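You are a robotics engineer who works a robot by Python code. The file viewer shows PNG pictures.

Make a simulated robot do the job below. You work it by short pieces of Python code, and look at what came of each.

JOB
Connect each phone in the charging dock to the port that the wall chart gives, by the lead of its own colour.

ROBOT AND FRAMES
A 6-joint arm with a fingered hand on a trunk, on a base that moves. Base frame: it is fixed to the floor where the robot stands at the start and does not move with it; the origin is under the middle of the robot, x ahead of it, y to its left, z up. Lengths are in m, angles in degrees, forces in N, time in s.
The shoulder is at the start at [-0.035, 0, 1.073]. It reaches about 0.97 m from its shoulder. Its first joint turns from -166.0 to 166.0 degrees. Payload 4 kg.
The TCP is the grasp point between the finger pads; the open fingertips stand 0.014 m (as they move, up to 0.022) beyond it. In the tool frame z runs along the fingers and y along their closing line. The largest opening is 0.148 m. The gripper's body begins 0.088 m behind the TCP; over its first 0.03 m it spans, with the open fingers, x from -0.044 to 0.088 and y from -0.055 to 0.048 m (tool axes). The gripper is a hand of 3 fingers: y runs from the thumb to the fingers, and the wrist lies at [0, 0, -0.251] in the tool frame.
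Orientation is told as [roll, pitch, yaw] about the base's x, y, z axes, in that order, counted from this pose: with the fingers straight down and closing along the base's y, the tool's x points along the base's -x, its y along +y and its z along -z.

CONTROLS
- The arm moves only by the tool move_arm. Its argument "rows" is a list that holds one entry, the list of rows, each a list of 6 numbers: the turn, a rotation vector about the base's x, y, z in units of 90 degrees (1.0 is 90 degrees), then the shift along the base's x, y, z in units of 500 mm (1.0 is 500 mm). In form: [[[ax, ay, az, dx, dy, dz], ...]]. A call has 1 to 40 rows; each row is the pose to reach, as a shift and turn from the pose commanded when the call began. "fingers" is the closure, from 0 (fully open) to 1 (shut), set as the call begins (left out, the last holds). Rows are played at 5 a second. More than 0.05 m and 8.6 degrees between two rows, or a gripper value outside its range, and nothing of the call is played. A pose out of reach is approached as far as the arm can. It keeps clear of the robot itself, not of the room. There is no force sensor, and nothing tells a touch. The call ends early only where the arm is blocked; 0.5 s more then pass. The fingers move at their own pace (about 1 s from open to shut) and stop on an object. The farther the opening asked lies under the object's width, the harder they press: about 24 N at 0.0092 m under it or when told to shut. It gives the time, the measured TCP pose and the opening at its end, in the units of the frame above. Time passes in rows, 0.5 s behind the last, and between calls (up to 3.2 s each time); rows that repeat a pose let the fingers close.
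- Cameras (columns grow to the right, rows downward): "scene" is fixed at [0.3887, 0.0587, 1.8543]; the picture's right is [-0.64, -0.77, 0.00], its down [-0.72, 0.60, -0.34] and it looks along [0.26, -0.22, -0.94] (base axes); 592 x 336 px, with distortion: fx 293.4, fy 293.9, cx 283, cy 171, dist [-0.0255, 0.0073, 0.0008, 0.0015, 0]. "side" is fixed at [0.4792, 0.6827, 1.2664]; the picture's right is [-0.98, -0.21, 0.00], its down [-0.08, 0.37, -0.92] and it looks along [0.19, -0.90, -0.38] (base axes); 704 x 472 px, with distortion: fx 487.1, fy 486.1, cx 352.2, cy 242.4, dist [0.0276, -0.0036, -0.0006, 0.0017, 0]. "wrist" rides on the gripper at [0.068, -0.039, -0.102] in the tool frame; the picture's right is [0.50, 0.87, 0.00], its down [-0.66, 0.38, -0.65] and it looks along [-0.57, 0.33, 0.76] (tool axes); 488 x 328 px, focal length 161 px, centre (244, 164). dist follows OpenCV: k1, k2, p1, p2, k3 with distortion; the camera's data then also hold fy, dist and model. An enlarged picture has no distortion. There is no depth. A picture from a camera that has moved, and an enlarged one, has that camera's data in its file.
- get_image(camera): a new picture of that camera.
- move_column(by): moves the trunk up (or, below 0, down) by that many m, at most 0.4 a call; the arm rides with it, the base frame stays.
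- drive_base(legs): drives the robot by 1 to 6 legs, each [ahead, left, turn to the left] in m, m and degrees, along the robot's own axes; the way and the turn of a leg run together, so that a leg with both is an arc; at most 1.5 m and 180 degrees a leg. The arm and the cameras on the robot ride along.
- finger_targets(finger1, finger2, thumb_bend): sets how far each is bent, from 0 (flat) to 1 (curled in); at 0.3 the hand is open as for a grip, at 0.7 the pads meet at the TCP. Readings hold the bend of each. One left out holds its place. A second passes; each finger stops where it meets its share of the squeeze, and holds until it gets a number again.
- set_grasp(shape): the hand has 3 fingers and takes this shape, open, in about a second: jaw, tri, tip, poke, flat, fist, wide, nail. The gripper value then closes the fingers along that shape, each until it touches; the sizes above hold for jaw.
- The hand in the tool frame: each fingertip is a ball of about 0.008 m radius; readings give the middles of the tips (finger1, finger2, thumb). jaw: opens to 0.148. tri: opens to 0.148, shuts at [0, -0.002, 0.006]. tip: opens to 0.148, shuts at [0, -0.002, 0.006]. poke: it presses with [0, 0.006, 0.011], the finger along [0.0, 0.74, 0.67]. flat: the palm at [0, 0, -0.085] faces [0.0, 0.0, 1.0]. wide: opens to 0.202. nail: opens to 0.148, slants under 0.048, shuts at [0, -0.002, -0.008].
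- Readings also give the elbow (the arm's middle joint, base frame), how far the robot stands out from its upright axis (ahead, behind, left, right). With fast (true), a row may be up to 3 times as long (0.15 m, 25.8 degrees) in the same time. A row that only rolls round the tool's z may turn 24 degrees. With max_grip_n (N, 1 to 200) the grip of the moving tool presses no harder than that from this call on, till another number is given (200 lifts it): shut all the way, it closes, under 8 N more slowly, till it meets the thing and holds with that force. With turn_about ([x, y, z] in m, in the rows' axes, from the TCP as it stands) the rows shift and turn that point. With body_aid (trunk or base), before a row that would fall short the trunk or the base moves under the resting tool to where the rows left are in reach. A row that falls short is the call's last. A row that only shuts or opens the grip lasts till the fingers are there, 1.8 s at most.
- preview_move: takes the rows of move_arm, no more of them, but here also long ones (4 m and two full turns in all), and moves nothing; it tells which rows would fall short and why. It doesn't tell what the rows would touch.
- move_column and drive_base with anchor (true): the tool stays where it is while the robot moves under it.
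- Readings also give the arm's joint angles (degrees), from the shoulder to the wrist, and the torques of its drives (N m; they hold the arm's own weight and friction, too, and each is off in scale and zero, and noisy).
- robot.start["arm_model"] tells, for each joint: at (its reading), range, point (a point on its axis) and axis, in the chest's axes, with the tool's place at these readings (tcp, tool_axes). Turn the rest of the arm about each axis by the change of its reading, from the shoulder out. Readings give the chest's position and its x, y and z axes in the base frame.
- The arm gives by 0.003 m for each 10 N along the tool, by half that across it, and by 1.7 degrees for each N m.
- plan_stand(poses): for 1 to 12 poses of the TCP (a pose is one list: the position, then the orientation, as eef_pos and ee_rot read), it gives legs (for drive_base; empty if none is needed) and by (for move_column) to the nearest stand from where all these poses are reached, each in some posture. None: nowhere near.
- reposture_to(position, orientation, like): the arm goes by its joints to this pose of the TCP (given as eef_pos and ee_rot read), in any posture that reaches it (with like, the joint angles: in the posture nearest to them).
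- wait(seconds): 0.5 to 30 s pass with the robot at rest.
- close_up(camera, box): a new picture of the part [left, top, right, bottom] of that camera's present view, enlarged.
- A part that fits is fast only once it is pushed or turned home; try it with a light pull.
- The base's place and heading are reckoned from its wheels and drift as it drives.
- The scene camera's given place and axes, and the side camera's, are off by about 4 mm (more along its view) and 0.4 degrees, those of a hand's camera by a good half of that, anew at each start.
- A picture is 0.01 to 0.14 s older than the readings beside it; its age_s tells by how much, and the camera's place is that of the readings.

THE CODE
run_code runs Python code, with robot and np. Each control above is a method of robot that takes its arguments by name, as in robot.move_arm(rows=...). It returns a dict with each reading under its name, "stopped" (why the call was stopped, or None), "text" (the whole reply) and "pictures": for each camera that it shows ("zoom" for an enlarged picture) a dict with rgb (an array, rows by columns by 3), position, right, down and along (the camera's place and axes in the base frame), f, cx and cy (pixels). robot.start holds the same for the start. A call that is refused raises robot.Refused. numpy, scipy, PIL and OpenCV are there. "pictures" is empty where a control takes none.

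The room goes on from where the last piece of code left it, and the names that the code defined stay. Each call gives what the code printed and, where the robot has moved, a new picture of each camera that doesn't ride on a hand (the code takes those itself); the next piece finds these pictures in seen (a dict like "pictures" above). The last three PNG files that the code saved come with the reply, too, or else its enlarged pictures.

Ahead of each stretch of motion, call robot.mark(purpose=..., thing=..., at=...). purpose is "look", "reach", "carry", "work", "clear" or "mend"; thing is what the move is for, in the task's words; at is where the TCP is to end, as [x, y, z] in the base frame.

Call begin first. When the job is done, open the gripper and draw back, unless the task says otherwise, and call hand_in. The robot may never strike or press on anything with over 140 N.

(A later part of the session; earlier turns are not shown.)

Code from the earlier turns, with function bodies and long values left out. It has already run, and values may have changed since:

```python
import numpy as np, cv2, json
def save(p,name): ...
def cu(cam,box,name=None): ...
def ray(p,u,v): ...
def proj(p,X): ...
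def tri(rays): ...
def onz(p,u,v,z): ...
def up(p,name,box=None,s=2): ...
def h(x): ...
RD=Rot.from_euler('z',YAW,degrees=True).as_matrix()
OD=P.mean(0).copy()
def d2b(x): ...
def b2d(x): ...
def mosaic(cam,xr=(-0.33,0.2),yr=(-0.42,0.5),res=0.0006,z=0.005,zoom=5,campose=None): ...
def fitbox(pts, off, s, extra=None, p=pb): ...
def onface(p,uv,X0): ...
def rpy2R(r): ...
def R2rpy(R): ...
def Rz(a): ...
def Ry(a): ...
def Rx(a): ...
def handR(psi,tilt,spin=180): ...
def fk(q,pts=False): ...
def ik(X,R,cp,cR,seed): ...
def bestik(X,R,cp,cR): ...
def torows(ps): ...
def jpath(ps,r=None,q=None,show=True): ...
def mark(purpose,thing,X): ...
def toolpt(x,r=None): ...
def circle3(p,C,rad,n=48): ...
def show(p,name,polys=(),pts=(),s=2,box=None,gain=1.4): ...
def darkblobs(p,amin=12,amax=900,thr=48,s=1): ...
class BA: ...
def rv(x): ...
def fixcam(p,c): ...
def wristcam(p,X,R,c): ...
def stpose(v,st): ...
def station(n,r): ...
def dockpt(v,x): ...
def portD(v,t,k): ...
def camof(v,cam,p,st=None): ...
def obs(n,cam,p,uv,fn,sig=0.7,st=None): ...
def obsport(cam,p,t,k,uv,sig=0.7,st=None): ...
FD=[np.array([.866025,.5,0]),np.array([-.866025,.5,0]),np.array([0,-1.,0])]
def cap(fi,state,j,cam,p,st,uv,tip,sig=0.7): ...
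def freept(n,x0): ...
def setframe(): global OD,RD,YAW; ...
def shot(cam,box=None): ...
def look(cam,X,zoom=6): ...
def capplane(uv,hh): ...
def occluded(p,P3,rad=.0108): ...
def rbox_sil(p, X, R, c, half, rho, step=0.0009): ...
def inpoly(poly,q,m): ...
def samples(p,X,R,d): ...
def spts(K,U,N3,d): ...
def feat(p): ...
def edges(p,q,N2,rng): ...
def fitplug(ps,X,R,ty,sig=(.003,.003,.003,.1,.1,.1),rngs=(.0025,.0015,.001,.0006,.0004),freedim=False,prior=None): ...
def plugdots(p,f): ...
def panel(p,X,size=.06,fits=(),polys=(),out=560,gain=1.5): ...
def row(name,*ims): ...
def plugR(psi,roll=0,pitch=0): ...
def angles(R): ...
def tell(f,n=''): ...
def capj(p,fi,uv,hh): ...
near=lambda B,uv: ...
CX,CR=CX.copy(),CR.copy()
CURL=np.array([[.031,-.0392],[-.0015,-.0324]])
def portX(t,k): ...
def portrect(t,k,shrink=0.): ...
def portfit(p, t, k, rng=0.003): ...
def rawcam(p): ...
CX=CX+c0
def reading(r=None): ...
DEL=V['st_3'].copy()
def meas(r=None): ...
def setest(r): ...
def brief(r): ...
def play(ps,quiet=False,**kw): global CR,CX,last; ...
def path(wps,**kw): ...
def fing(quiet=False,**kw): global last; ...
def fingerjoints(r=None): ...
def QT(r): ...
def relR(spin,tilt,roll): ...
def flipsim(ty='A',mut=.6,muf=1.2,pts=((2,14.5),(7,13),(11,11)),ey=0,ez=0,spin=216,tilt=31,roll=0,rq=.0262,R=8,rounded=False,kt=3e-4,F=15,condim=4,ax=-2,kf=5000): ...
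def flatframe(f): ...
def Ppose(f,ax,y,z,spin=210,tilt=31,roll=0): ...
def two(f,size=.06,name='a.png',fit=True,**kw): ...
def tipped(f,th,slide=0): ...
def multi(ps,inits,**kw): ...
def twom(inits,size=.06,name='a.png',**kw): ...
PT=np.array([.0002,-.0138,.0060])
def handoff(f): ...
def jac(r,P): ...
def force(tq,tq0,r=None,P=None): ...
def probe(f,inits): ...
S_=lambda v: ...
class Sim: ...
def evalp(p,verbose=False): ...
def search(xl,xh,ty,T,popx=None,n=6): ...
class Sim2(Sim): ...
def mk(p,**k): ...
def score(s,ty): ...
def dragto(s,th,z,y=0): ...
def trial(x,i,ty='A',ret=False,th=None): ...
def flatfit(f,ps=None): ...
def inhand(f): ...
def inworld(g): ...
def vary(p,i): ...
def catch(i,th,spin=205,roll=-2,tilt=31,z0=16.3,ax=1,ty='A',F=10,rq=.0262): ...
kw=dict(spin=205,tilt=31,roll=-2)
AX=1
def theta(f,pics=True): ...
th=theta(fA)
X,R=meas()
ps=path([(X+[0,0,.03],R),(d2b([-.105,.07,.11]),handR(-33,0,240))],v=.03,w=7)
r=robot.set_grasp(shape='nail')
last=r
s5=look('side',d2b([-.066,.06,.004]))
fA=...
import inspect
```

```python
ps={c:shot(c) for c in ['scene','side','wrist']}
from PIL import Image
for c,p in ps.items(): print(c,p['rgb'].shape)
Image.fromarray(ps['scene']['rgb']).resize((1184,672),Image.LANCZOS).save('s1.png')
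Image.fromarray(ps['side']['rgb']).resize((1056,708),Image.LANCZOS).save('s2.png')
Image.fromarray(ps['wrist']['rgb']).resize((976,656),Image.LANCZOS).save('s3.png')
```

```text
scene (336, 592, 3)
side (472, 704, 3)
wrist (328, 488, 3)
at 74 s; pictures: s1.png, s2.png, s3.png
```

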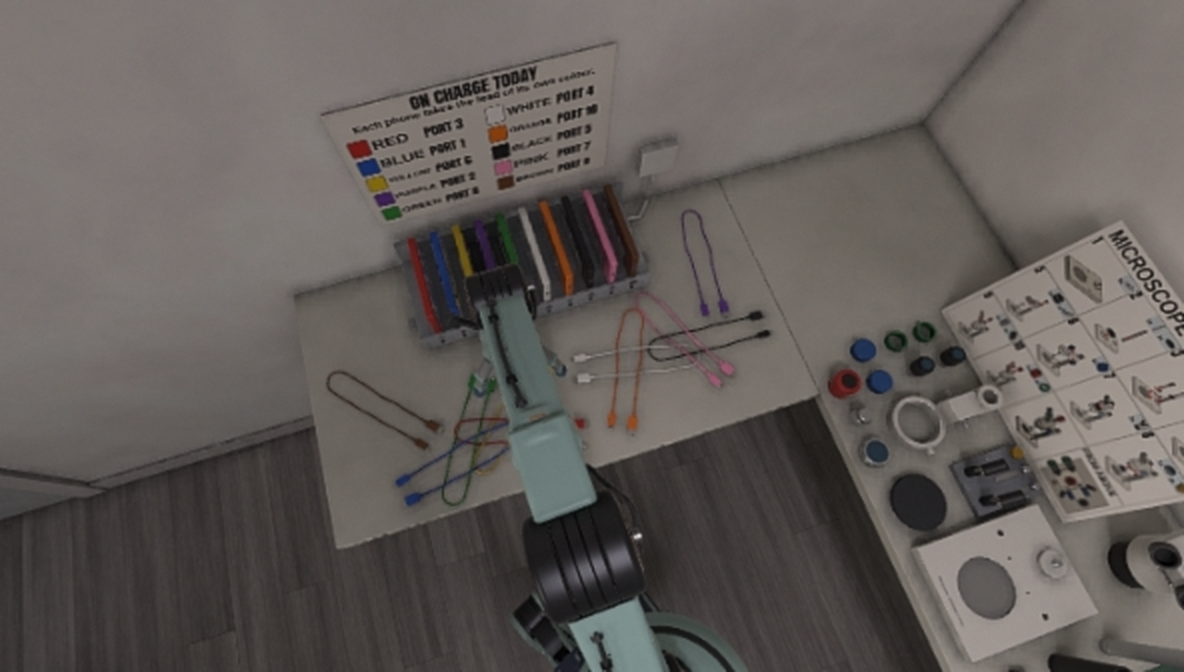

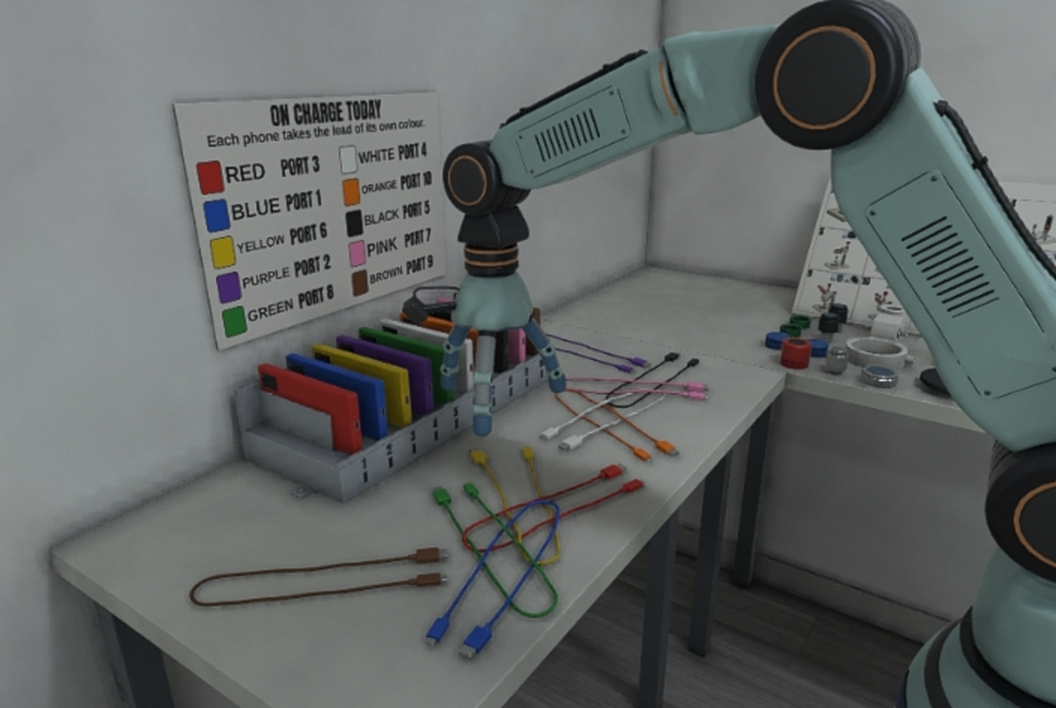

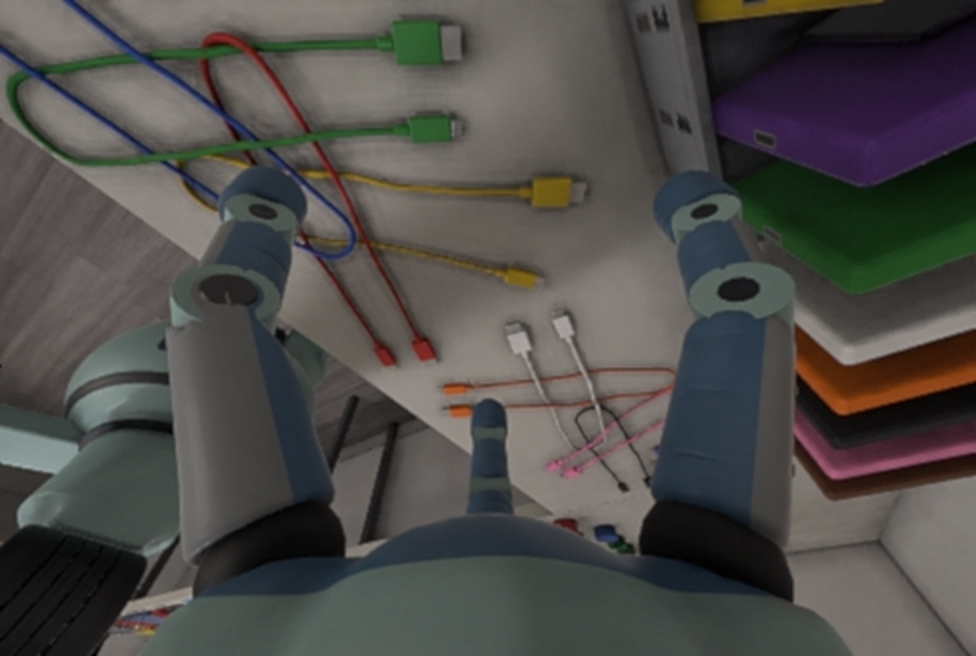

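```python
tell(fA)
XA=fA['X'].copy(); dA=b2d(XA); print(dA)
Rh=handR(-33,0,240)
Xt=d2b([dA[0],dA[1],0.032])
mark('reach','yellow lead, large plug',Xt)
ps=path([(d2b([dA[0]-0.005,dA[1],0.06]),Rh),(Xt,Rh)],v=0.08)
print(len(ps)); jpath(ps)
r=play(ps,fingers=0.8)
print(r['opening'],r['fingertips'],r['bend'])
pw=shot('wrist'); pz=look('wrist',Xt,3); pside=look('side',Xt,6)
Image.fromarray(np.clip(pz['rgb']*1.4,0,255).astype(np.uint8)).resize((976,656),Image.LANCZOS).save('s1.png')
Image.fromarray(np.clip(pside['rgb']*1.4,0,255).astype(np.uint8)).resize((1056,708),Image.LANCZOS).save('s2.png')
```

```text
pos mm [-65.4  57.1   4. ] head,pitch,roll [-32.7  -0.    0. ] sd [0.26 0.09 0.1  0.17 0.17 0.47] inl 0.78/65
[-0.0654  0.0571  0.004 ]
2
n 2 end [22. 28. 80.  5. 61. 61.] min|j5| 61.0 maxstep [0. 5. 2. 0. 3. 1.] err 0.0
t 74.8  D [-65.4  57.1  32. ] read-cmd [-3.1  1.1 -1. ] [-0.1 -0.2 -0. ] bend [0.49, 0.44, 0.4] tips [[-49.1, 28.3, 6.1], [0.0, -62.1, 5.6]] 
  q [21.6, 28.1, 0.0, 80.2, 4.9, 60.4, 61.8] tq [1.37, -19.81, -0.6, -7.4, 0.11, -0.55, 0.02]
0.0999 [[0.0397, 0.0227, 0.0066], [-0.0491, 0.0283, 0.0061], [0.0, -0.0621, 0.0056]] [0.49, 0.44, 0.4]
at 75 s; pictures: scene, side, s1.png, s2.png
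```

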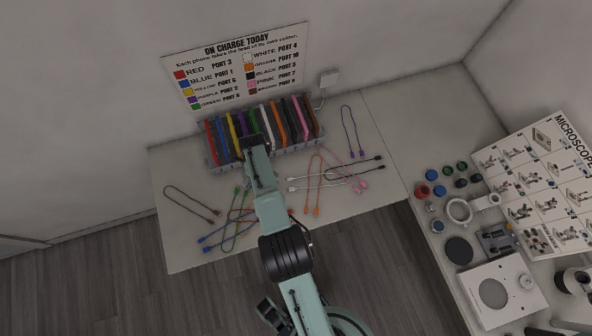

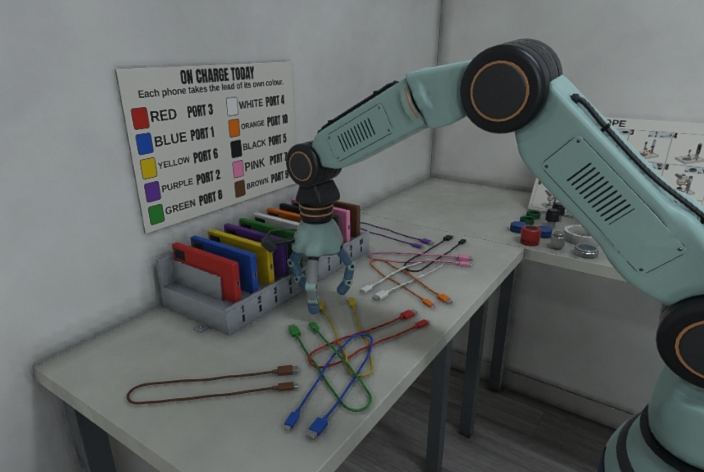

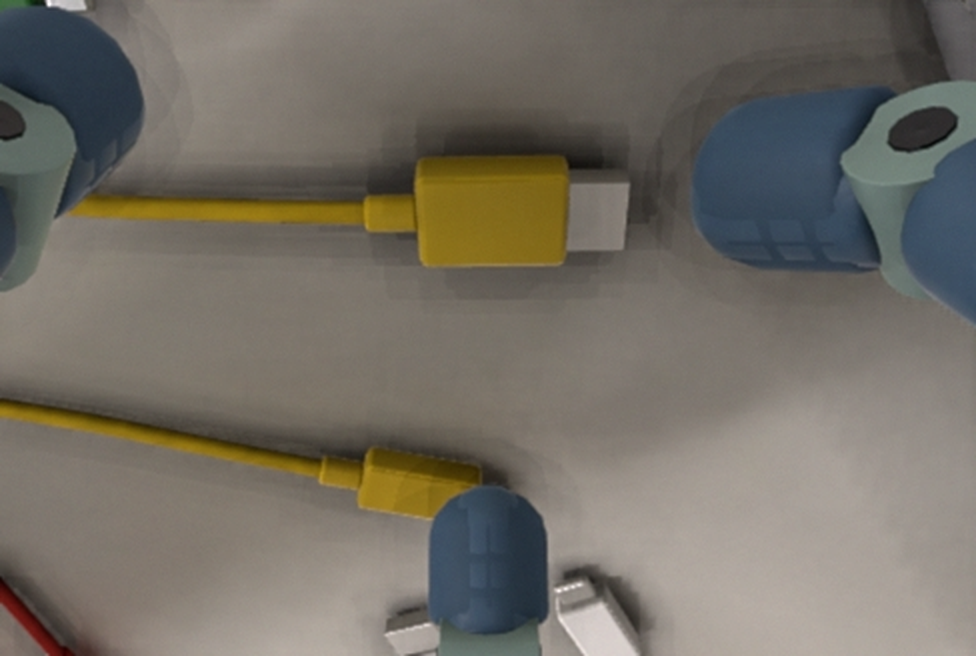

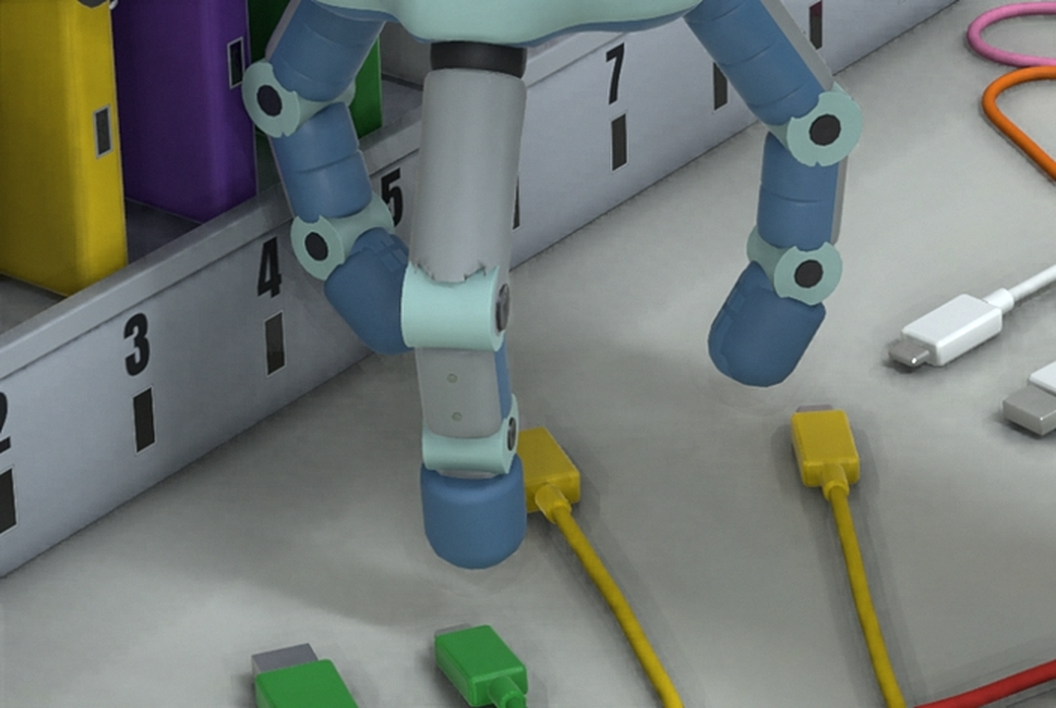

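```python
r=robot.get_image(camera='wrist'); print(r['text'][:900])
pz=look('wrist',Xt,3); pside=look('side',Xt,6)
Image.fromarray(np.clip(pz['rgb']*1.4,0,255).astype(np.uint8)).resize((976,656),Image.LANCZOS).save('s1.png')
Image.fromarray(np.clip(pside['rgb']*1.4,0,255).astype(np.uint8)).resize((1056,708),Image.LANCZOS).save('s2.png')
```

```text
taken
at 76 s; pictures: s1.png, s2.png
```

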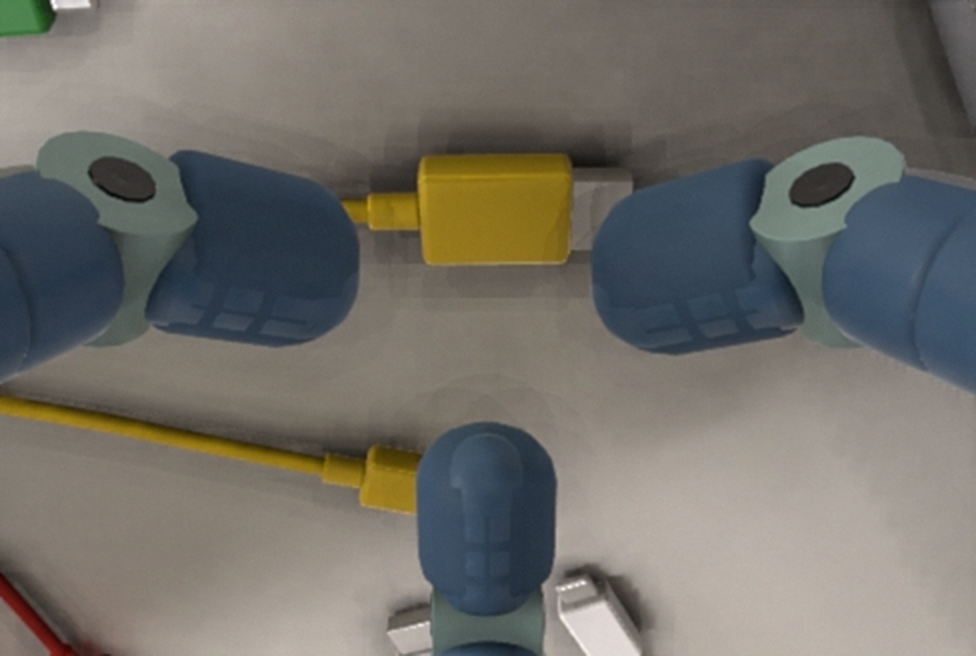

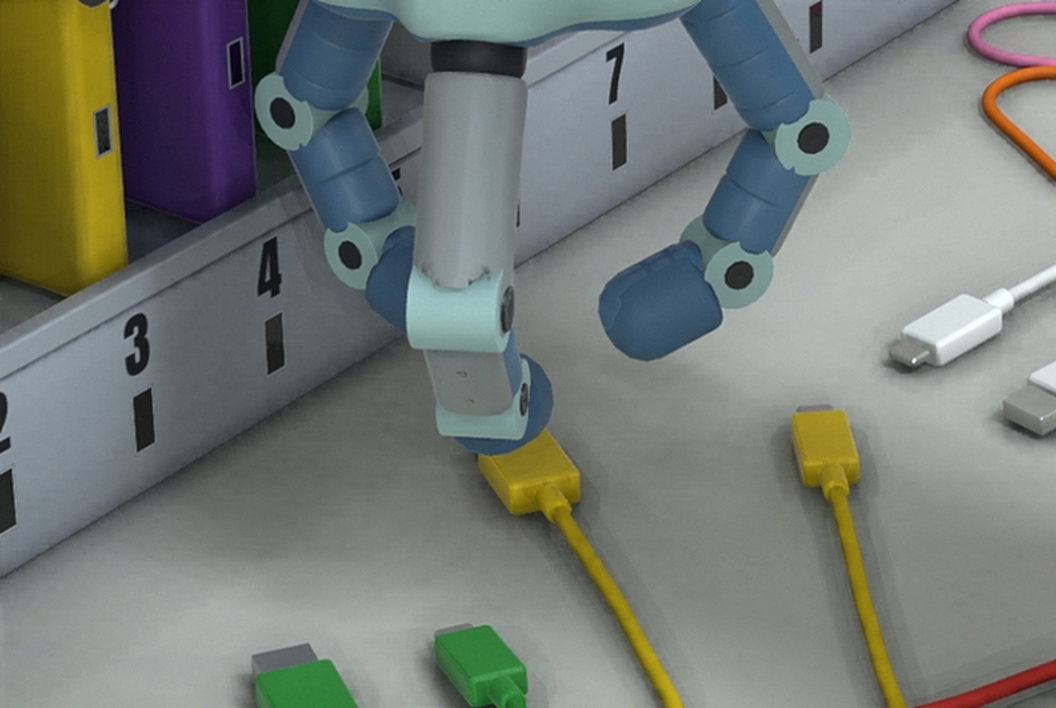

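```python
Xt=d2b([dA[0],dA[1],0.014])
r=play(path([(Xt,Rh)],v=0.04))
print(r['opening'],r['fingertips'],r['bend'])
tq0=r['joint torques']
pz=look('wrist',Xt,3); pside=look('side',Xt,6)
row('a.png',panel(pz,XA,0.1,out=700),panel(pside,XA,0.1,out=700))
```

```text
t 76.6  D [-65.4  57.1  14. ] read-cmd [-1.   0.5  0.4] [-0.1  0.   0.1] bend [0.67, 0.67, 0.56] tips [[-19.4, 12.8, -9.2], [-0.2, -22.0, -8.0]] 
  q [21.3, 29.6, 0.0, 80.6, 5.0, 58.6, 61.8] tq [1.59, -20.98, -0.25, -6.96, 0.03, -0.02, -0.01]
0.0297 [[0.0187, 0.0115, -0.0074], [-0.0194, 0.0128, -0.0092], [-0.0002, -0.022, -0.008]] [0.67, 0.67, 0.56]
at 77 s; pictures: scene, side, a.png
```

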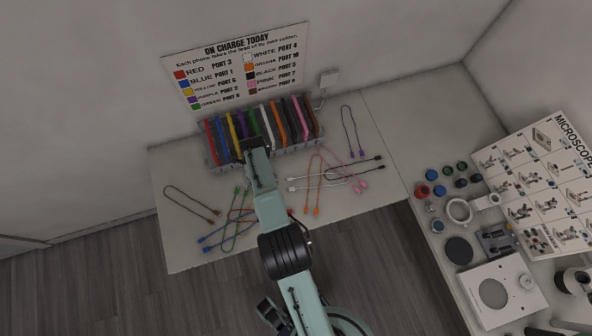

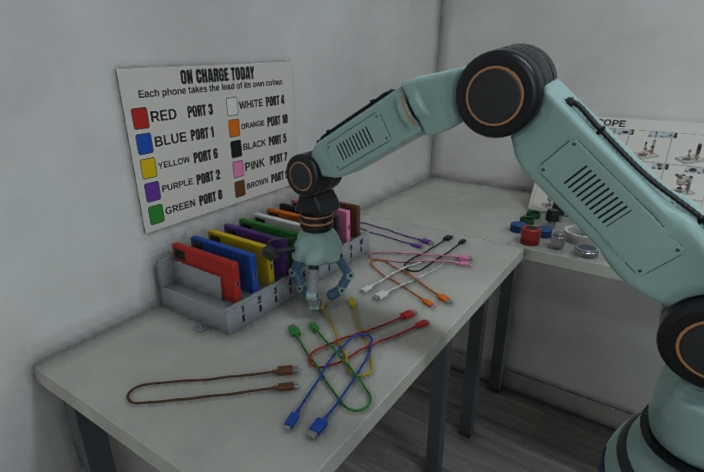

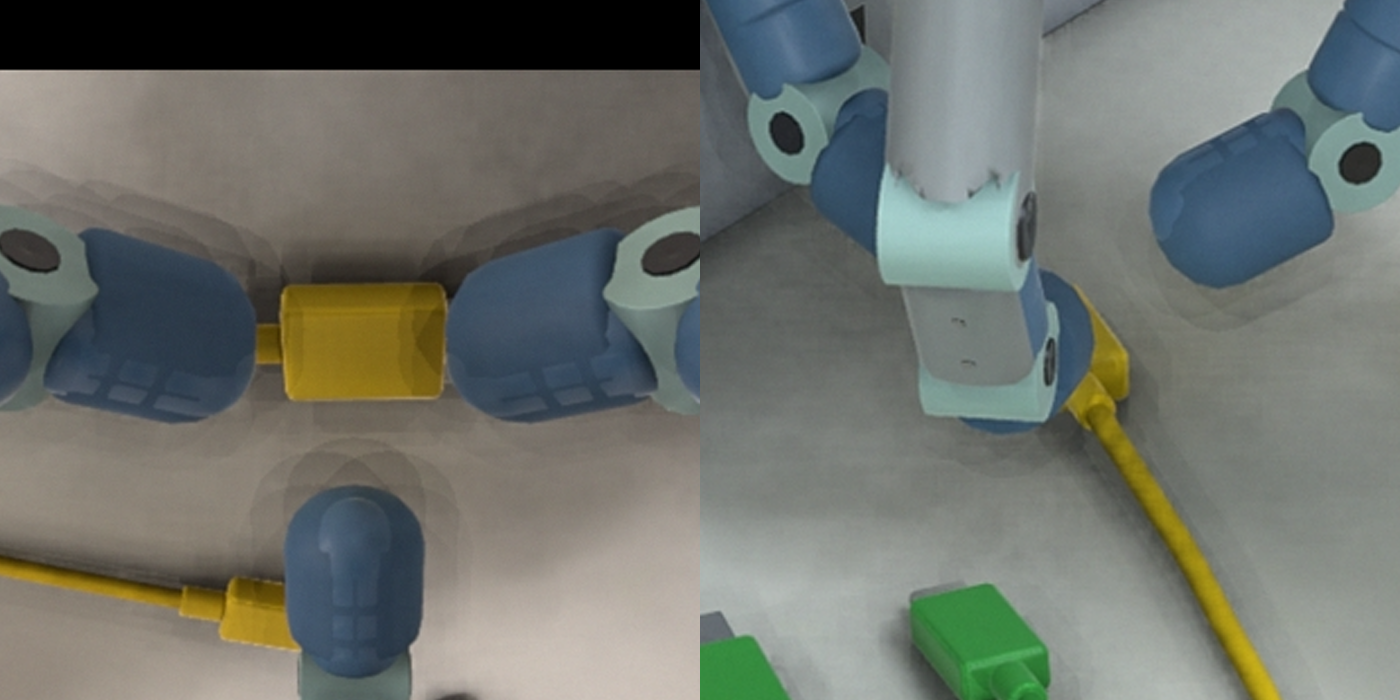

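```python
Rp=plugR(-32.7)
def atA(dx,dy,z): 
    X=XA+Rp@np.array([dx,dy,0]); d=b2d(X); return d2b([d[0],d[1],z])
r=play(path([(atA(0,0.0058,0.007),Rh)],v=0.02),fingers=0.76)
tq0=r['joint torques']
for z in [0.003,0.0015,0.0,-0.0015]:
    r=play([(atA(0,0.0058,z),Rh)]*1)
    F=force(r['joint torques'],tq0,P=meas()[0]); print(z,'F',(F@RD).round(1),r['fingertips'])
    if F[2]>3: break
pz=look('wrist',XA,3); pside=look('side',XA,6)
row('a.png',panel(pz,XA,0.1,out=700),panel(pside,XA,0.1,out=700))
```

```text
t 77.3  D [-62.3  62.    7. ] read-cmd [-3.7 -1.4  3.7] [-0.1 -1.8 -0.5] bend [0.67, 0.65, 0.54] tips [[-22.0, 13.4, -8.2], [-0.2, -26.6, -7.9]] 
  q [21.0, 29.2, 0.0, 82.0, 5.1, 56.0, 62.4] tq [-1.01, -16.49, -0.5, -8.63, 0.69, -2.18, -0.25]
t 77.9  D [-62.3  62.    3. ] read-cmd [-3.6 -1.   5.3] [ 0.1 -2.8 -0.7] bend [0.65, 0.65, 0.54] tips [[-22.0, 13.4, -8.2], [-0.2, -26.6, -7.9]] 
  q [21.0, 28.7, 0.0, 83.4, 5.3, 54.1, 62.5] tq [-1.77, -14.39, -0.34, -8.83, 0.98, -3.06, -0.46]
0.003 F [-3.7 -1.3  4.5] [[0.0212, 0.0138, -0.0083], [-0.022, 0.0134, -0.0082], [-0.0002, -0.0266, -0.0079]]
at 78 s; pictures: scene, side, a.png
```

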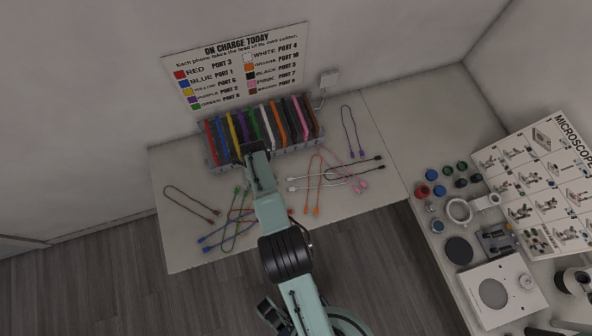

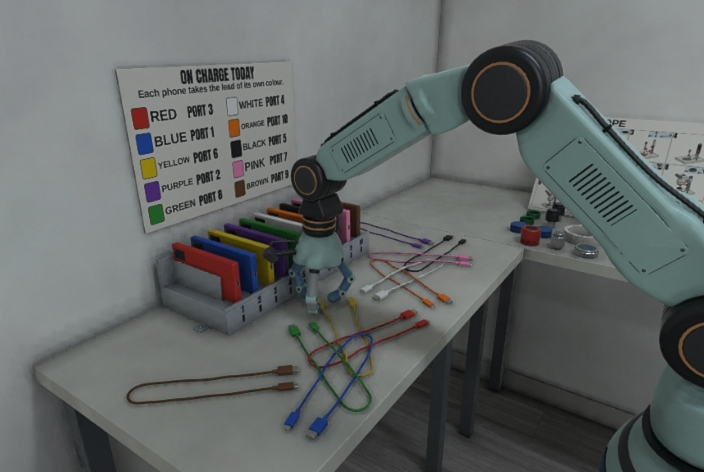

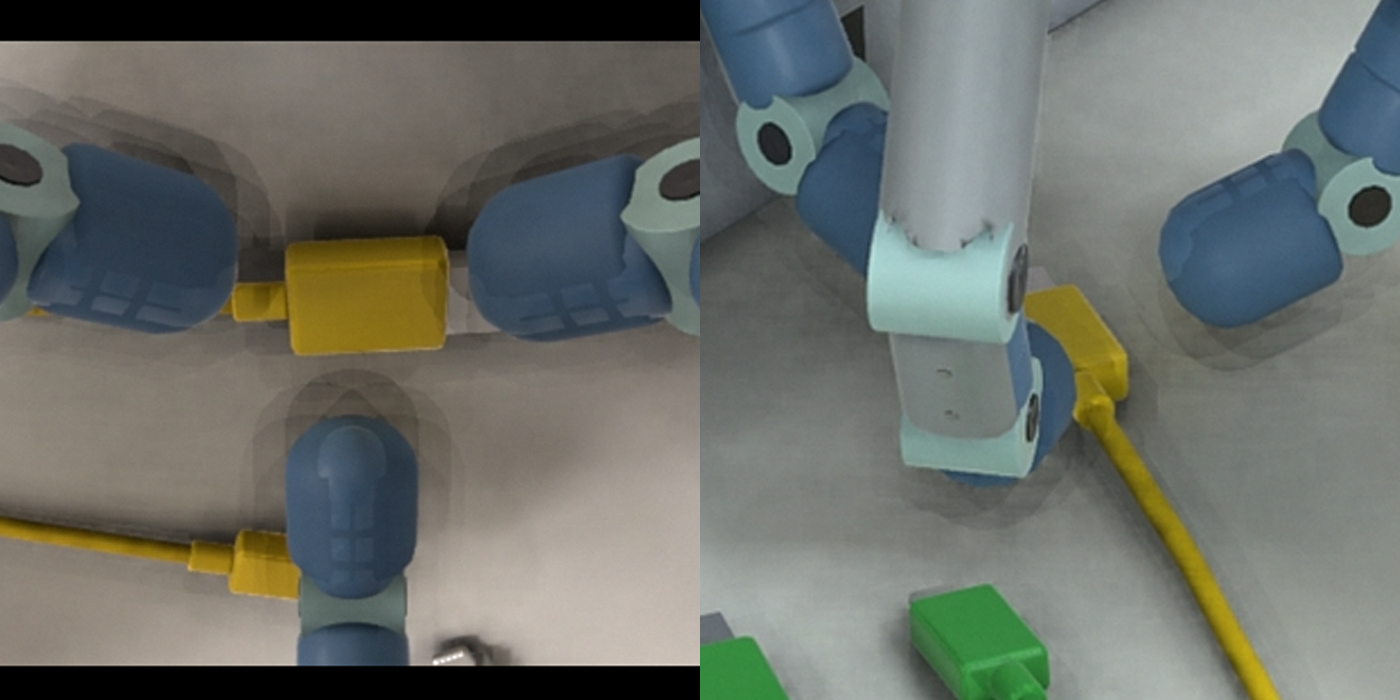

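```python
Xc=meas()[0]+meas()[1]@np.array([0.068,-0.039,-0.102]); print(b2d(Xc))
p1=look('side',Xc,6);p2=look('scene',Xc,6)
row('a.png',panel(p1,Xc,0.16,out=700),panel(p2,Xc,0.16,out=700))
```

```text
[-0.0194  0.1276  0.105 ]
at 78 s; pictures: a.png
```

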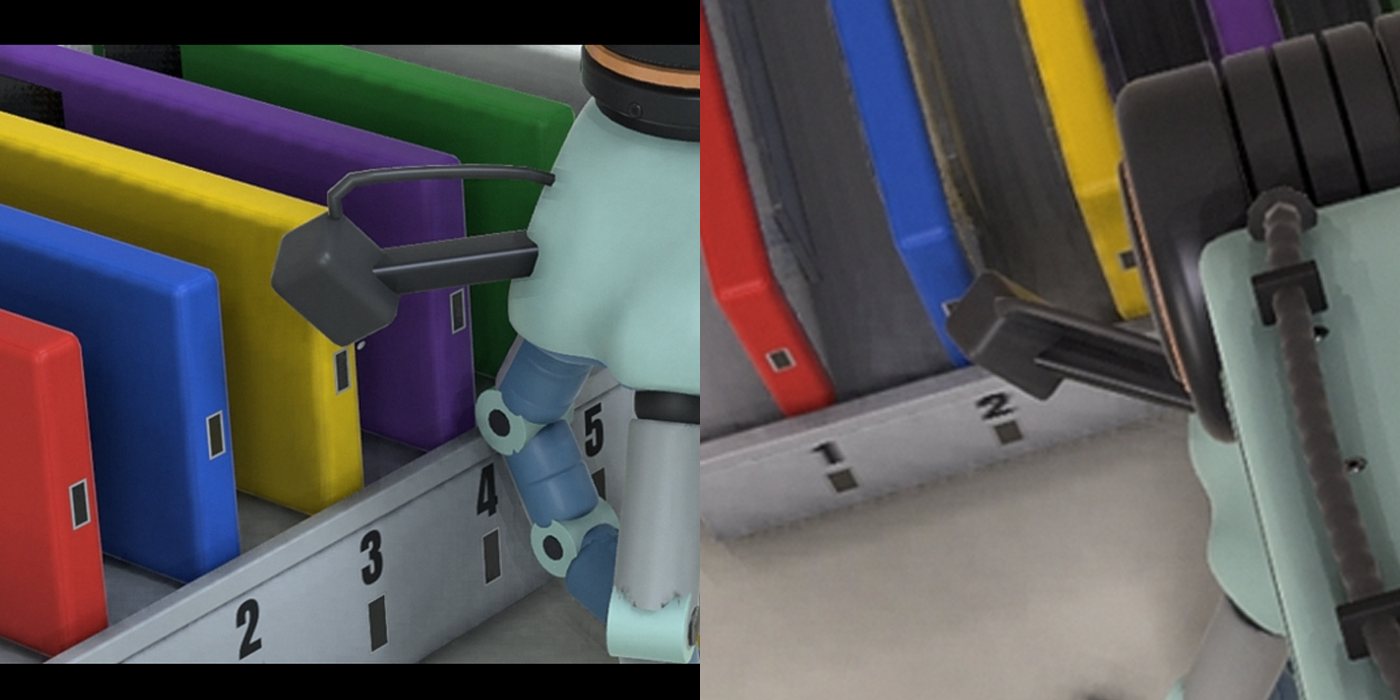

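```python
print(FD,PT,QT)
Xm,Rm=reading(last); Xk=Xm+Rm@np.array([0,0,-0.045])
p1=look('side',Xk,6);p2=shot('wrist')
row('a.png',panel(p1,Xk,0.16,out=900))
```

```text
[array([0.866, 0.5  , 0.   ]), array([-0.866,  0.5  ,  0.   ]), array([ 0., -1.,  0.])] [ 0.0002 -0.0138  0.006 ] <function QT at 0x7efdbe51b4c0>
at 78 s; pictures: a.png
```

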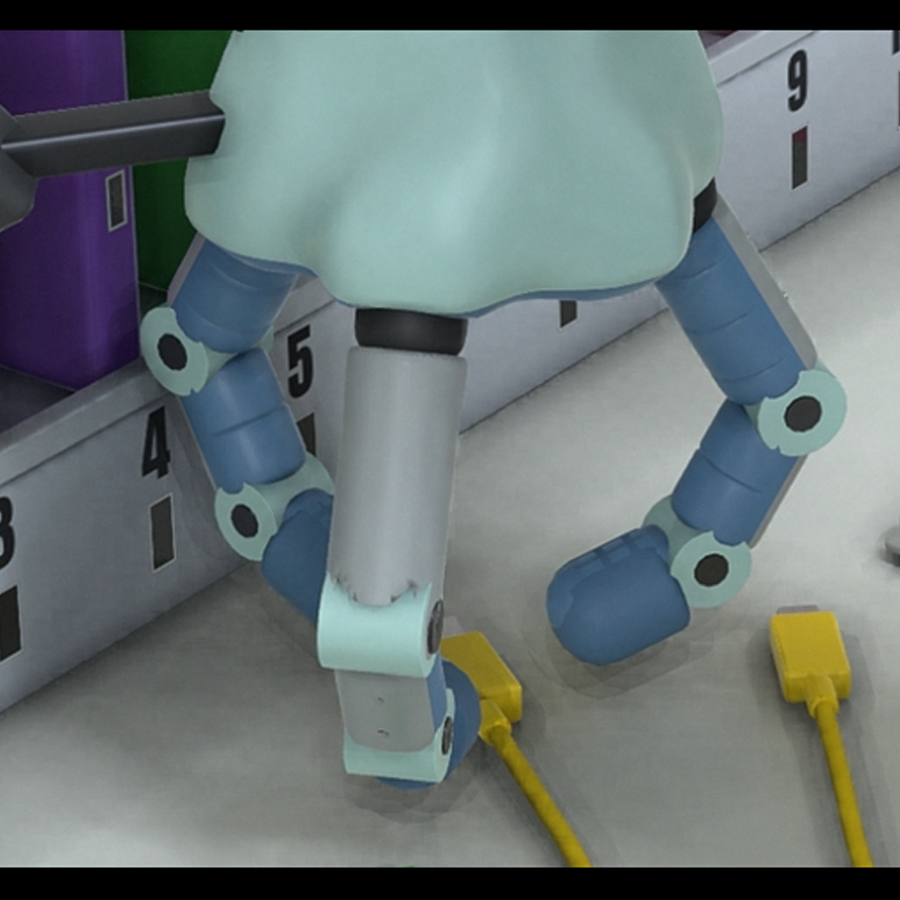

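```python
def unpanel(p,X,size,out,uv):
    c=proj(p,X)[0];hw=size/2*p['f']/((X-p['position'])@p['along']);s=out/2/hw
    return (np.array(uv)-out/2)/s+c
def onplane(p,uv,P0,n):
    o,d=ray(p,*uv); return o+d*((P0-o)@n)/(d@n)
for i,uvs in [(1,[(803,413),(711,569)]),(0,[(172,351),(243,521)])]:
    n=Rm@np.cross(FD[i],[0,0,1]); n=n*np.sign(n@(p1['position']-Xm))
    for uv in uvs:
        P=onplane(p1,unpanel(p1,Xk,.16,900,uv),Xm+n*.0095,n); t=Rm.T@(P-Xm); print(i,(t@FD[i]*1e3).round(1),(t[2]*1e3).round(1),(b2d(P-n*.0095)*1e3).round(1))
print(CURL, last['fingertips'])
```

```text
1 63.7 -46.7 [-103.3    8.    53.7]
1 46.8 -17.5 [-92.6  22.1  25. ]
0 59.5 -47.9 [-8.8 57.3 59.3]
0 42.0 -18.9 [-24.9  58.4  29.6]
[[ 0.031  -0.0392]
 [-0.0015 -0.0324]] [[0.0212, 0.0138, -0.0083], [-0.022, 0.0134, -0.0082], [-0.0002, -0.0266, -0.0079]]
at 78 s; pictures: none, as the robot has not moved
```

```python
L1,L2,L3=0.0458,0.0338,0.0212; FB=np.array([.037,-.086])
def fchain(i,tip):
    tip=np.array(tip,float); rr=tip@FD[i]; zz=tip[2]
    if zz<-0.0135: J=CURL
    else:
        pj=np.interp(rr,[0,.0234,.0823],[56,47,-11]); pn=np.interp(rr,[0,.026,.0823],[70,63,-11])
        ph=np.radians(pj+(pn-pj)*np.clip((0.006-zz)/0.014,0,1))
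        k2=np.array([rr+L3*np.sin(ph),zz-L3*np.cos(ph)]); d=k2-FB; L=min(np.linalg.norm(d),L1+L2-1e-5); u=d/np.linalg.norm(d)
        a=(L1*L1-L2*L2+L*L)/2/L; h=np.sqrt(max(L1*L1-a*a,0)); k1=FB+u*a+np.array([u[1],-u[0]])*h
        J=[k1,k2]
    return np.array([FD[i]*FB[0]+[0,0,FB[1]]]+[FD[i]*j[0]+[0,0,j[1]] for j in J]+[tip])
def fingerjoints(r=None):
    r=r or last; return [fchain(i,t) for i,t in enumerate(r['fingertips'])]
def tipsat(r,z,curl=None):
    T=[FD[i]*r+[0,0,z] for i in range(3)]
    if curl is not None: T[curl]=FD[curl]*(-0.015)+[0,0,-0.045]
    return T
def handsph(tips):
    C=[];RAD=[];N=[]
    for i,t in enumerate(tips):
        J=fchain(i,t)
        for j,(a,b) in enumerate(zip(J[:-1],J[1:])):
            for s in np.linspace(0,1,5): C.append(a+(b-a)*s);RAD.append([.011,.010,.0095-.0015*s][j]);N.append(f'f{i+1}L{j}')
        u=J[3]-J[2];u/=np.linalg.norm(u);n=np.cross(FD[i],[0,0,1]);d=np.cross(n,u);d*=np.sign(d@(FD[i]*u[2]-np.array([0,0,1])*(u@FD[i])))
        if t[2]>-0.0135:
            for s in (-1,1): C.append(J[3]+u*.0105+d*.0073+n*s*.0055);RAD.append(0.);N.append(f'nail{i+1}')
        for z in (-.095,-.115): C.append(FD[i]*.032+[0,0,z]);RAD.append(.017);N.append('palm')
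    for z,ra in [(-.122,.04),(-.14,.04),(-.17,.036),(-.2,.042),(-.251,.055)]: C.append([0,0,z]);RAD.append(ra);N.append('wrist')
    C.append([.073,-.042,-.108]);RAD.append(.02);N.append('cam')
    C.append([.05,-.029,-.115]);RAD.append(.01);N.append('cam')
    return np.array(C),np.array(RAD),N
def sdbox(P,lo,hi):
    lo=np.array(lo);hi=np.array(hi);q=np.abs(P-(lo+hi)/2)-(hi-lo)/2
    return np.linalg.norm(np.maximum(q,0),axis=-1)+np.minimum(q.max(-1),0)
OBS={'table':([-.305,-1.2,-.03],[.2,.455,0]),'dock':([0,-.225,0],[.17,.225,.051]),'wall':([.19,-2,-1],[1,2,2])}
for k in range(1,11): OBS[f'ph{k}']=([.006,(5.5-k)*.042-.006,.045],[.16,(5.5-k)*.042+.006,.121])
def clear(ps,tips,show=True,skip=()):
    C,RAD,N=handsph(tips);best={}
    for j,(X,R) in enumerate(ps):
        P=(X+C@R.T-OD)@RD
        for n,(lo,hi) in OBS.items():
            if n in skip: continue
            d=sdbox(P,lo,hi)-RAD
            for grp,msk in (('',np.array([not (x.startswith('nail') or x.endswith('L2')) for x in N])),('tip',np.array([x.startswith('nail') or x.endswith('L2') for x in N]))):
                dd=np.where(msk,d,9);i=dd.argmin();key=(n[:2] if n.startswith('ph') else n)+grp
                if key not in best or dd[i]<best[key][0]: best[key]=(dd[i],N[i],j,n)
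    if show: print(' | '.join(f"{v[3]}:{v[0]*1e3:.1f} {v[1]}@{v[2]}" for k,v in best.items() if v[0]<.03))
    return best
print(np.abs(b2d(OD+RD@np.array([.1,.2,.3]))-[.1,.2,.3]).max())
clear([reading(last)],last['fingertips'])
def PP(r,z): return -FD[0]*r/2+np.array([0,0,z])
def pinchpose(Xp,Rp,tilt,dx,zc,r=.0175,z=-.008,spin=210,dy=0,roll=0):
    R=Rp@relR(spin,tilt,roll); P=Xp+Rp@np.array([dx,dy,0]); d=b2d(P); P=d2b([d[0],d[1],zc]); return P-R@PP(r,z),R
print(np.abs(plugR(-32.7)@relR(210,35,0)-handR(-32.7,35,210)).max())
for zc in (.02,.013,.0105):
    pz_=pinchpose(XA,Rp,35,-.003,zc,r=.0225); clear([pz_],tipsat(.0225,-.008)); jpath([pz_])
```

```text
5.551115123125783e-17
table:15.4 f2L1@0 | table:4.6 nail3@0 | dock:-0.6 f1L0@0 | dock:13.2 f1L2@0 | ph4:2.1 f1L0@0 | ph4:23.5 f1L2@0
0.0
table:12.2 f3L1@0 | table:9.9 nail3@0 | dock:26.7 f1L1@0 | dock:27.2 f1L2@0 | ph2:29.4 cam@0
n 1 end [ 12.  20. 107. -55.  26. 151.] min|j5| 26.0 maxstep 0 err 0.0
table:5.2 f3L1@0 | table:2.9 nail3@0 | dock:26.1 f1L1@0 | dock:26.6 f1L2@0 | ph2:28.2 cam@0
n 1 end [ 12.  20. 107. -57.  25. 153.] min|j5| 25.0 maxstep 0 err 0.0
table:2.7 f3L1@0 | table:0.4 nail3@0 | dock:26.1 f1L1@0 | dock:26.6 f1L2@0 | ph2:28.0 cam@0
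n 1 end [ 12.  21. 107. -57.  25. 154.] min|j5| 25.0 maxstep 0 err 0.0
at 78 s; pictures: none, as the robot has not moved
```

```python
X0,R0c=meas()
pa=pinchpose(XA,Rp,35,-.006,.034,r=.0225); pb=pinchpose(XA,Rp,35,-.004,.0165,r=.0225)
ps=path([(X0+RD@np.array([-.006,0,.02]),R0c),pa,pb],v=0.03,w=7)
clear(ps[1:],tipsat(.024,-.008)); jpath(ps)
mark('mend','yellow lead, large plug',pb[0])
r=play(ps,fingers=0.8)
tq0=r['joint torques']; print(r['fingertips'])
fA2=two(fA,0.07)
```

```text
table:8.4 f3L1@8 | table:5.9 nail3@8 | dock:5.0 f1L1@0 | dock:14.5 f1L2@0 | ph4:3.0 f1L0@0 | ph4:21.4 f1L2@0
n 10 end [ 12.  20. 107. -56.  26. 152.] min|j5| 26.0 maxstep [ 2.  3.  5. 14.  7. 18.] err 0.0
t 80.3  D [-57.2  51.8  16.4] read-cmd [ 1.4 -0.2 -1.7] [ 0.2 -0.1  0.3] bend [0.67, 0.67, 0.55] tips [[-20.0, 10.9, -7.9], [0.3, -23.2, -7.7]] 
  q [11.8, 19.6, 0.0, 106.8, -55.7, 25.4, 151.7] tq [0.85, -18.83, -0.65, -6.16, -0.32, -0.01, 0.07]
[[0.0195, 0.0112, -0.0081], [-0.02, 0.0109, -0.0079], [0.0003, -0.0232, -0.0077]]
 pos mm [-66.1  56.5   4.1] head,pitch,roll [-32.6   0.2   0.2] sd [0.06 0.1  0.14 1.18 0.58 0.4 ] inl 0.62/137
at 80 s; pictures: scene, side, a.png
```

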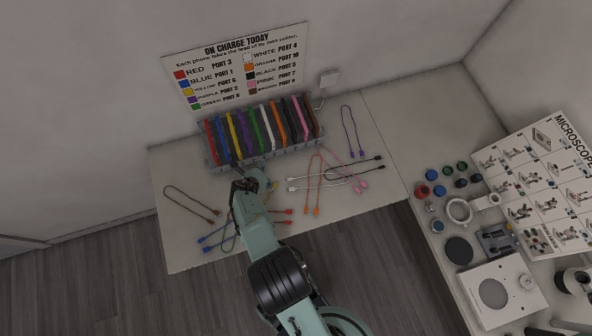

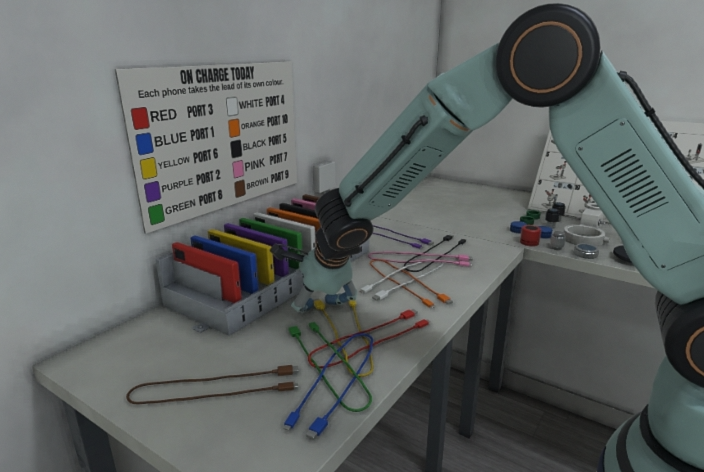

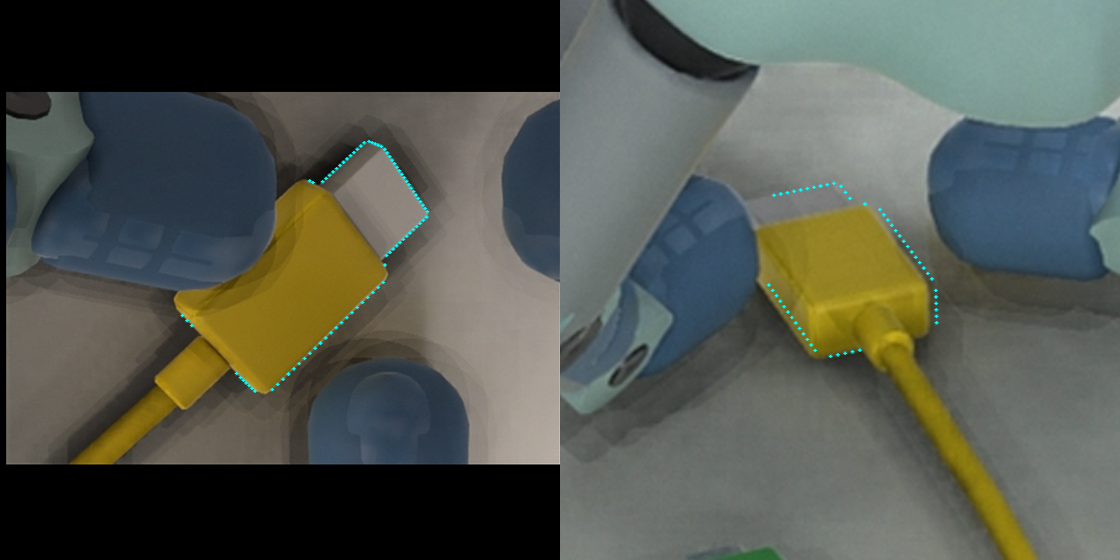

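```python
mark('reach','yellow lead, large plug',pinchpose(XA,Rp,35,-.004,.009,r=.0225)[0])
for zc in [0.0115,0.0095,0.008]:
    r=play([pinchpose(XA,Rp,35,-.004,zc,r=.0225)])
    F=force(r['joint torques'],tq0,P=toolpt(PP(.0225,-.008))); print(zc,'F',(F@RD).round(1))
    if F[2]>2.5: break
fA2=two(fA,0.07)
```

```text
t 80.8  D [-57.2  51.8  11.4] read-cmd [1.8 2.  0.8] [ 0.2 -0.1  0.2] bend [0.67, 0.67, 0.55] tips [[-20.0, 10.9, -7.9], [0.3, -23.2, -7.7]] 
  q [11.8, 20.1, 0.0, 107.0, -56.6, 25.2, 152.8] tq [0.84, -18.14, -0.58, -5.99, -0.32, -0.04, 0.04]
0.0115 F [-0.6  0.3  1.2]
t 81.2  D [-57.2  51.8   9.4] read-cmd [ 0.8 -1.2  0.7] [ 0.2 -0.1  0.3] bend [0.67, 0.67, 0.55] tips [[-20.0, 10.9, -7.9], [0.3, -23.2, -7.7]] 
  q [11.8, 20.3, 0.0, 107.0, -57.2, 25.0, 153.4] tq [0.08, -18.79, -0.49, -5.78, -0.24, -0.01, 0.07]
0.0095 F [ 1.2 -0.7 -0.3]
t 81.6  D [-57.2  51.8   7.9] read-cmd [ 0.6 -1.6  2. ] [ 0.2 -0.1  0.3] bend [0.67, 0.67, 0.55] tips [[-20.0, 10.9, -7.9], [0.3, -23.2, -7.7]] 
  q [11.9, 20.3, 0.0, 107.1, -57.4, 24.8, 153.5] tq [1.44, -17.83, -0.44, -4.87, -0.12, 0.23, -0.05]
0.008 F [1.5 0.5 1.6]
 pos mm [-65.9  56.9   2.3] head,pitch,roll [-33.6  -1.2  -1.2] sd [0.09 0.18 0.28 1.17 0.76 0.5 ] inl 0.60/125
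at 82 s; pictures: scene, side, a.png
```

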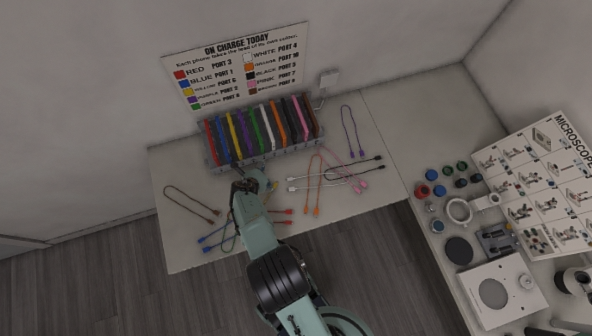

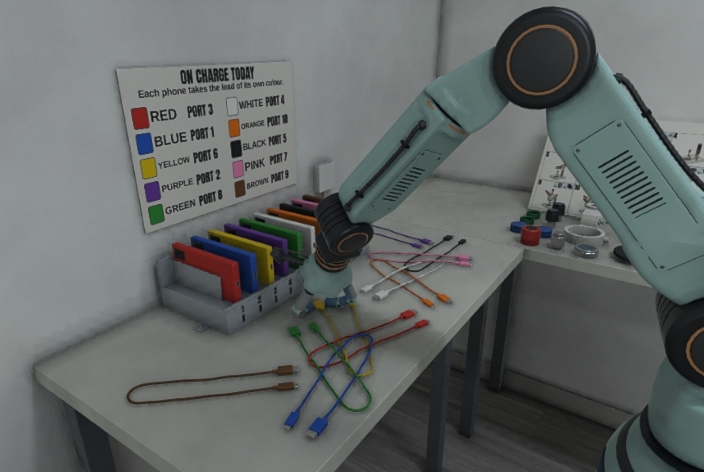

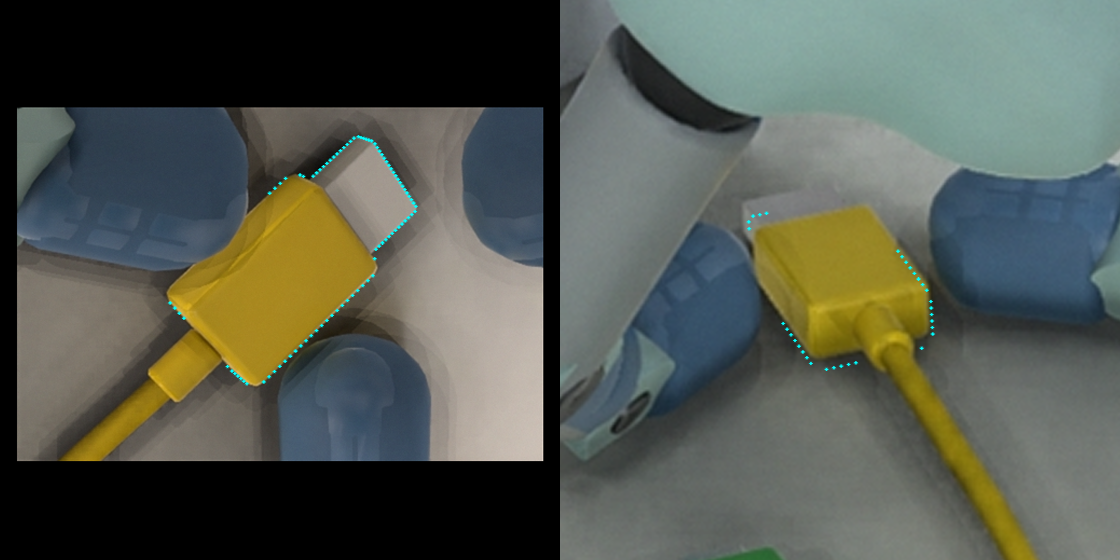

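```python
p_=pinchpose(XA,Rp,35,-.004,0.0058,r=.0225)
r=play([p_]*4,fingers=0.92,max_grip_n=8)
print(r['fingertips'],r['opening'],(force(r['joint torques'],tq0,P=toolpt(PP(.0175,-.008)))@RD).round(1))
```

```text
t 82.8  D [-57.2  51.8   5.7] read-cmd [1.3 0.1 1.1] [ 0.4 -0.1  0.3] bend [0.75, 0.71, 0.58] tips [[-12.5, 10.6, -8.8], [0.2, -16.0, -8.8]] 
  q [11.9, 20.4, 0.0, 107.2, -57.6, 24.6, 153.9] tq [1.3, -16.6, -0.41, -4.95, -0.23, 0.31, 0.01]
[[0.008, 0.0045, -0.0121], [-0.0125, 0.0106, -0.0088], [0.0002, -0.016, -0.0088]] 0.017 [-0.   1.6  3.4]
at 83 s; pictures: scene, side
```

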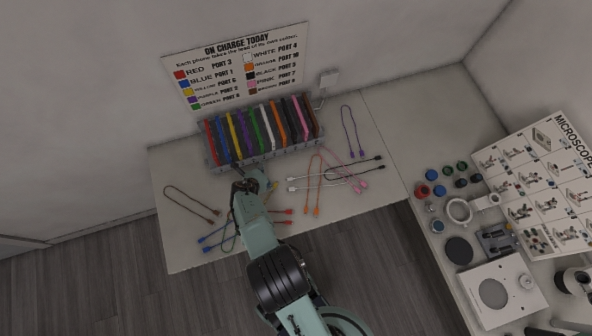

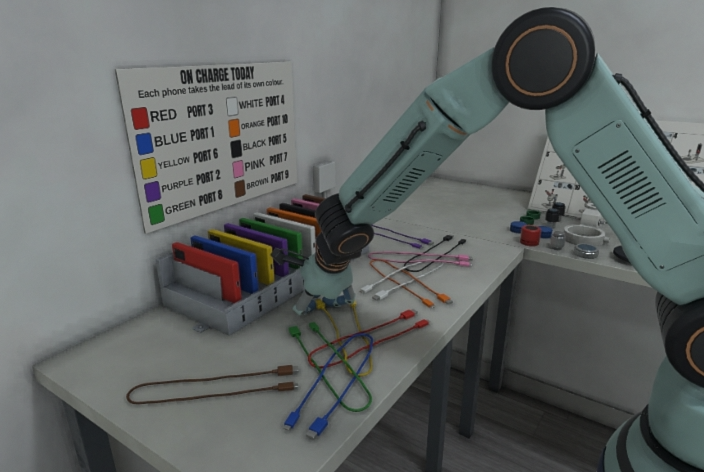

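```python
pa=look('wrist',XA);pb=look('side',XA)
fS=fitplug([pb],XA,Rp,'A',sig=(.002,.003,.003,.3,.1,.1)); tell(fS); fW=fitplug([pa],XA,Rp,'A',sig=(.003,.003,.003,.3,.1,.1)); tell(fW)
row('a.png',panel(pa,XA,.06,[fW],out=700),panel(pb,XA,.06,[fS],out=700))
```

```text
pos mm [-65.6  56.5   5.1] head,pitch,roll [-31.8  -0.6  -6. ] sd [1.82 0.88 1.38 4.26 5.24 5.14] inl 0.71/14
 pos mm [-64.7  55.7   2.6] head,pitch,roll [-26.2   0.8  -5.9] sd [0.09 0.26 0.46 4.69 1.35 0.7 ] inl 0.65/49
at 83 s; pictures: a.png
```

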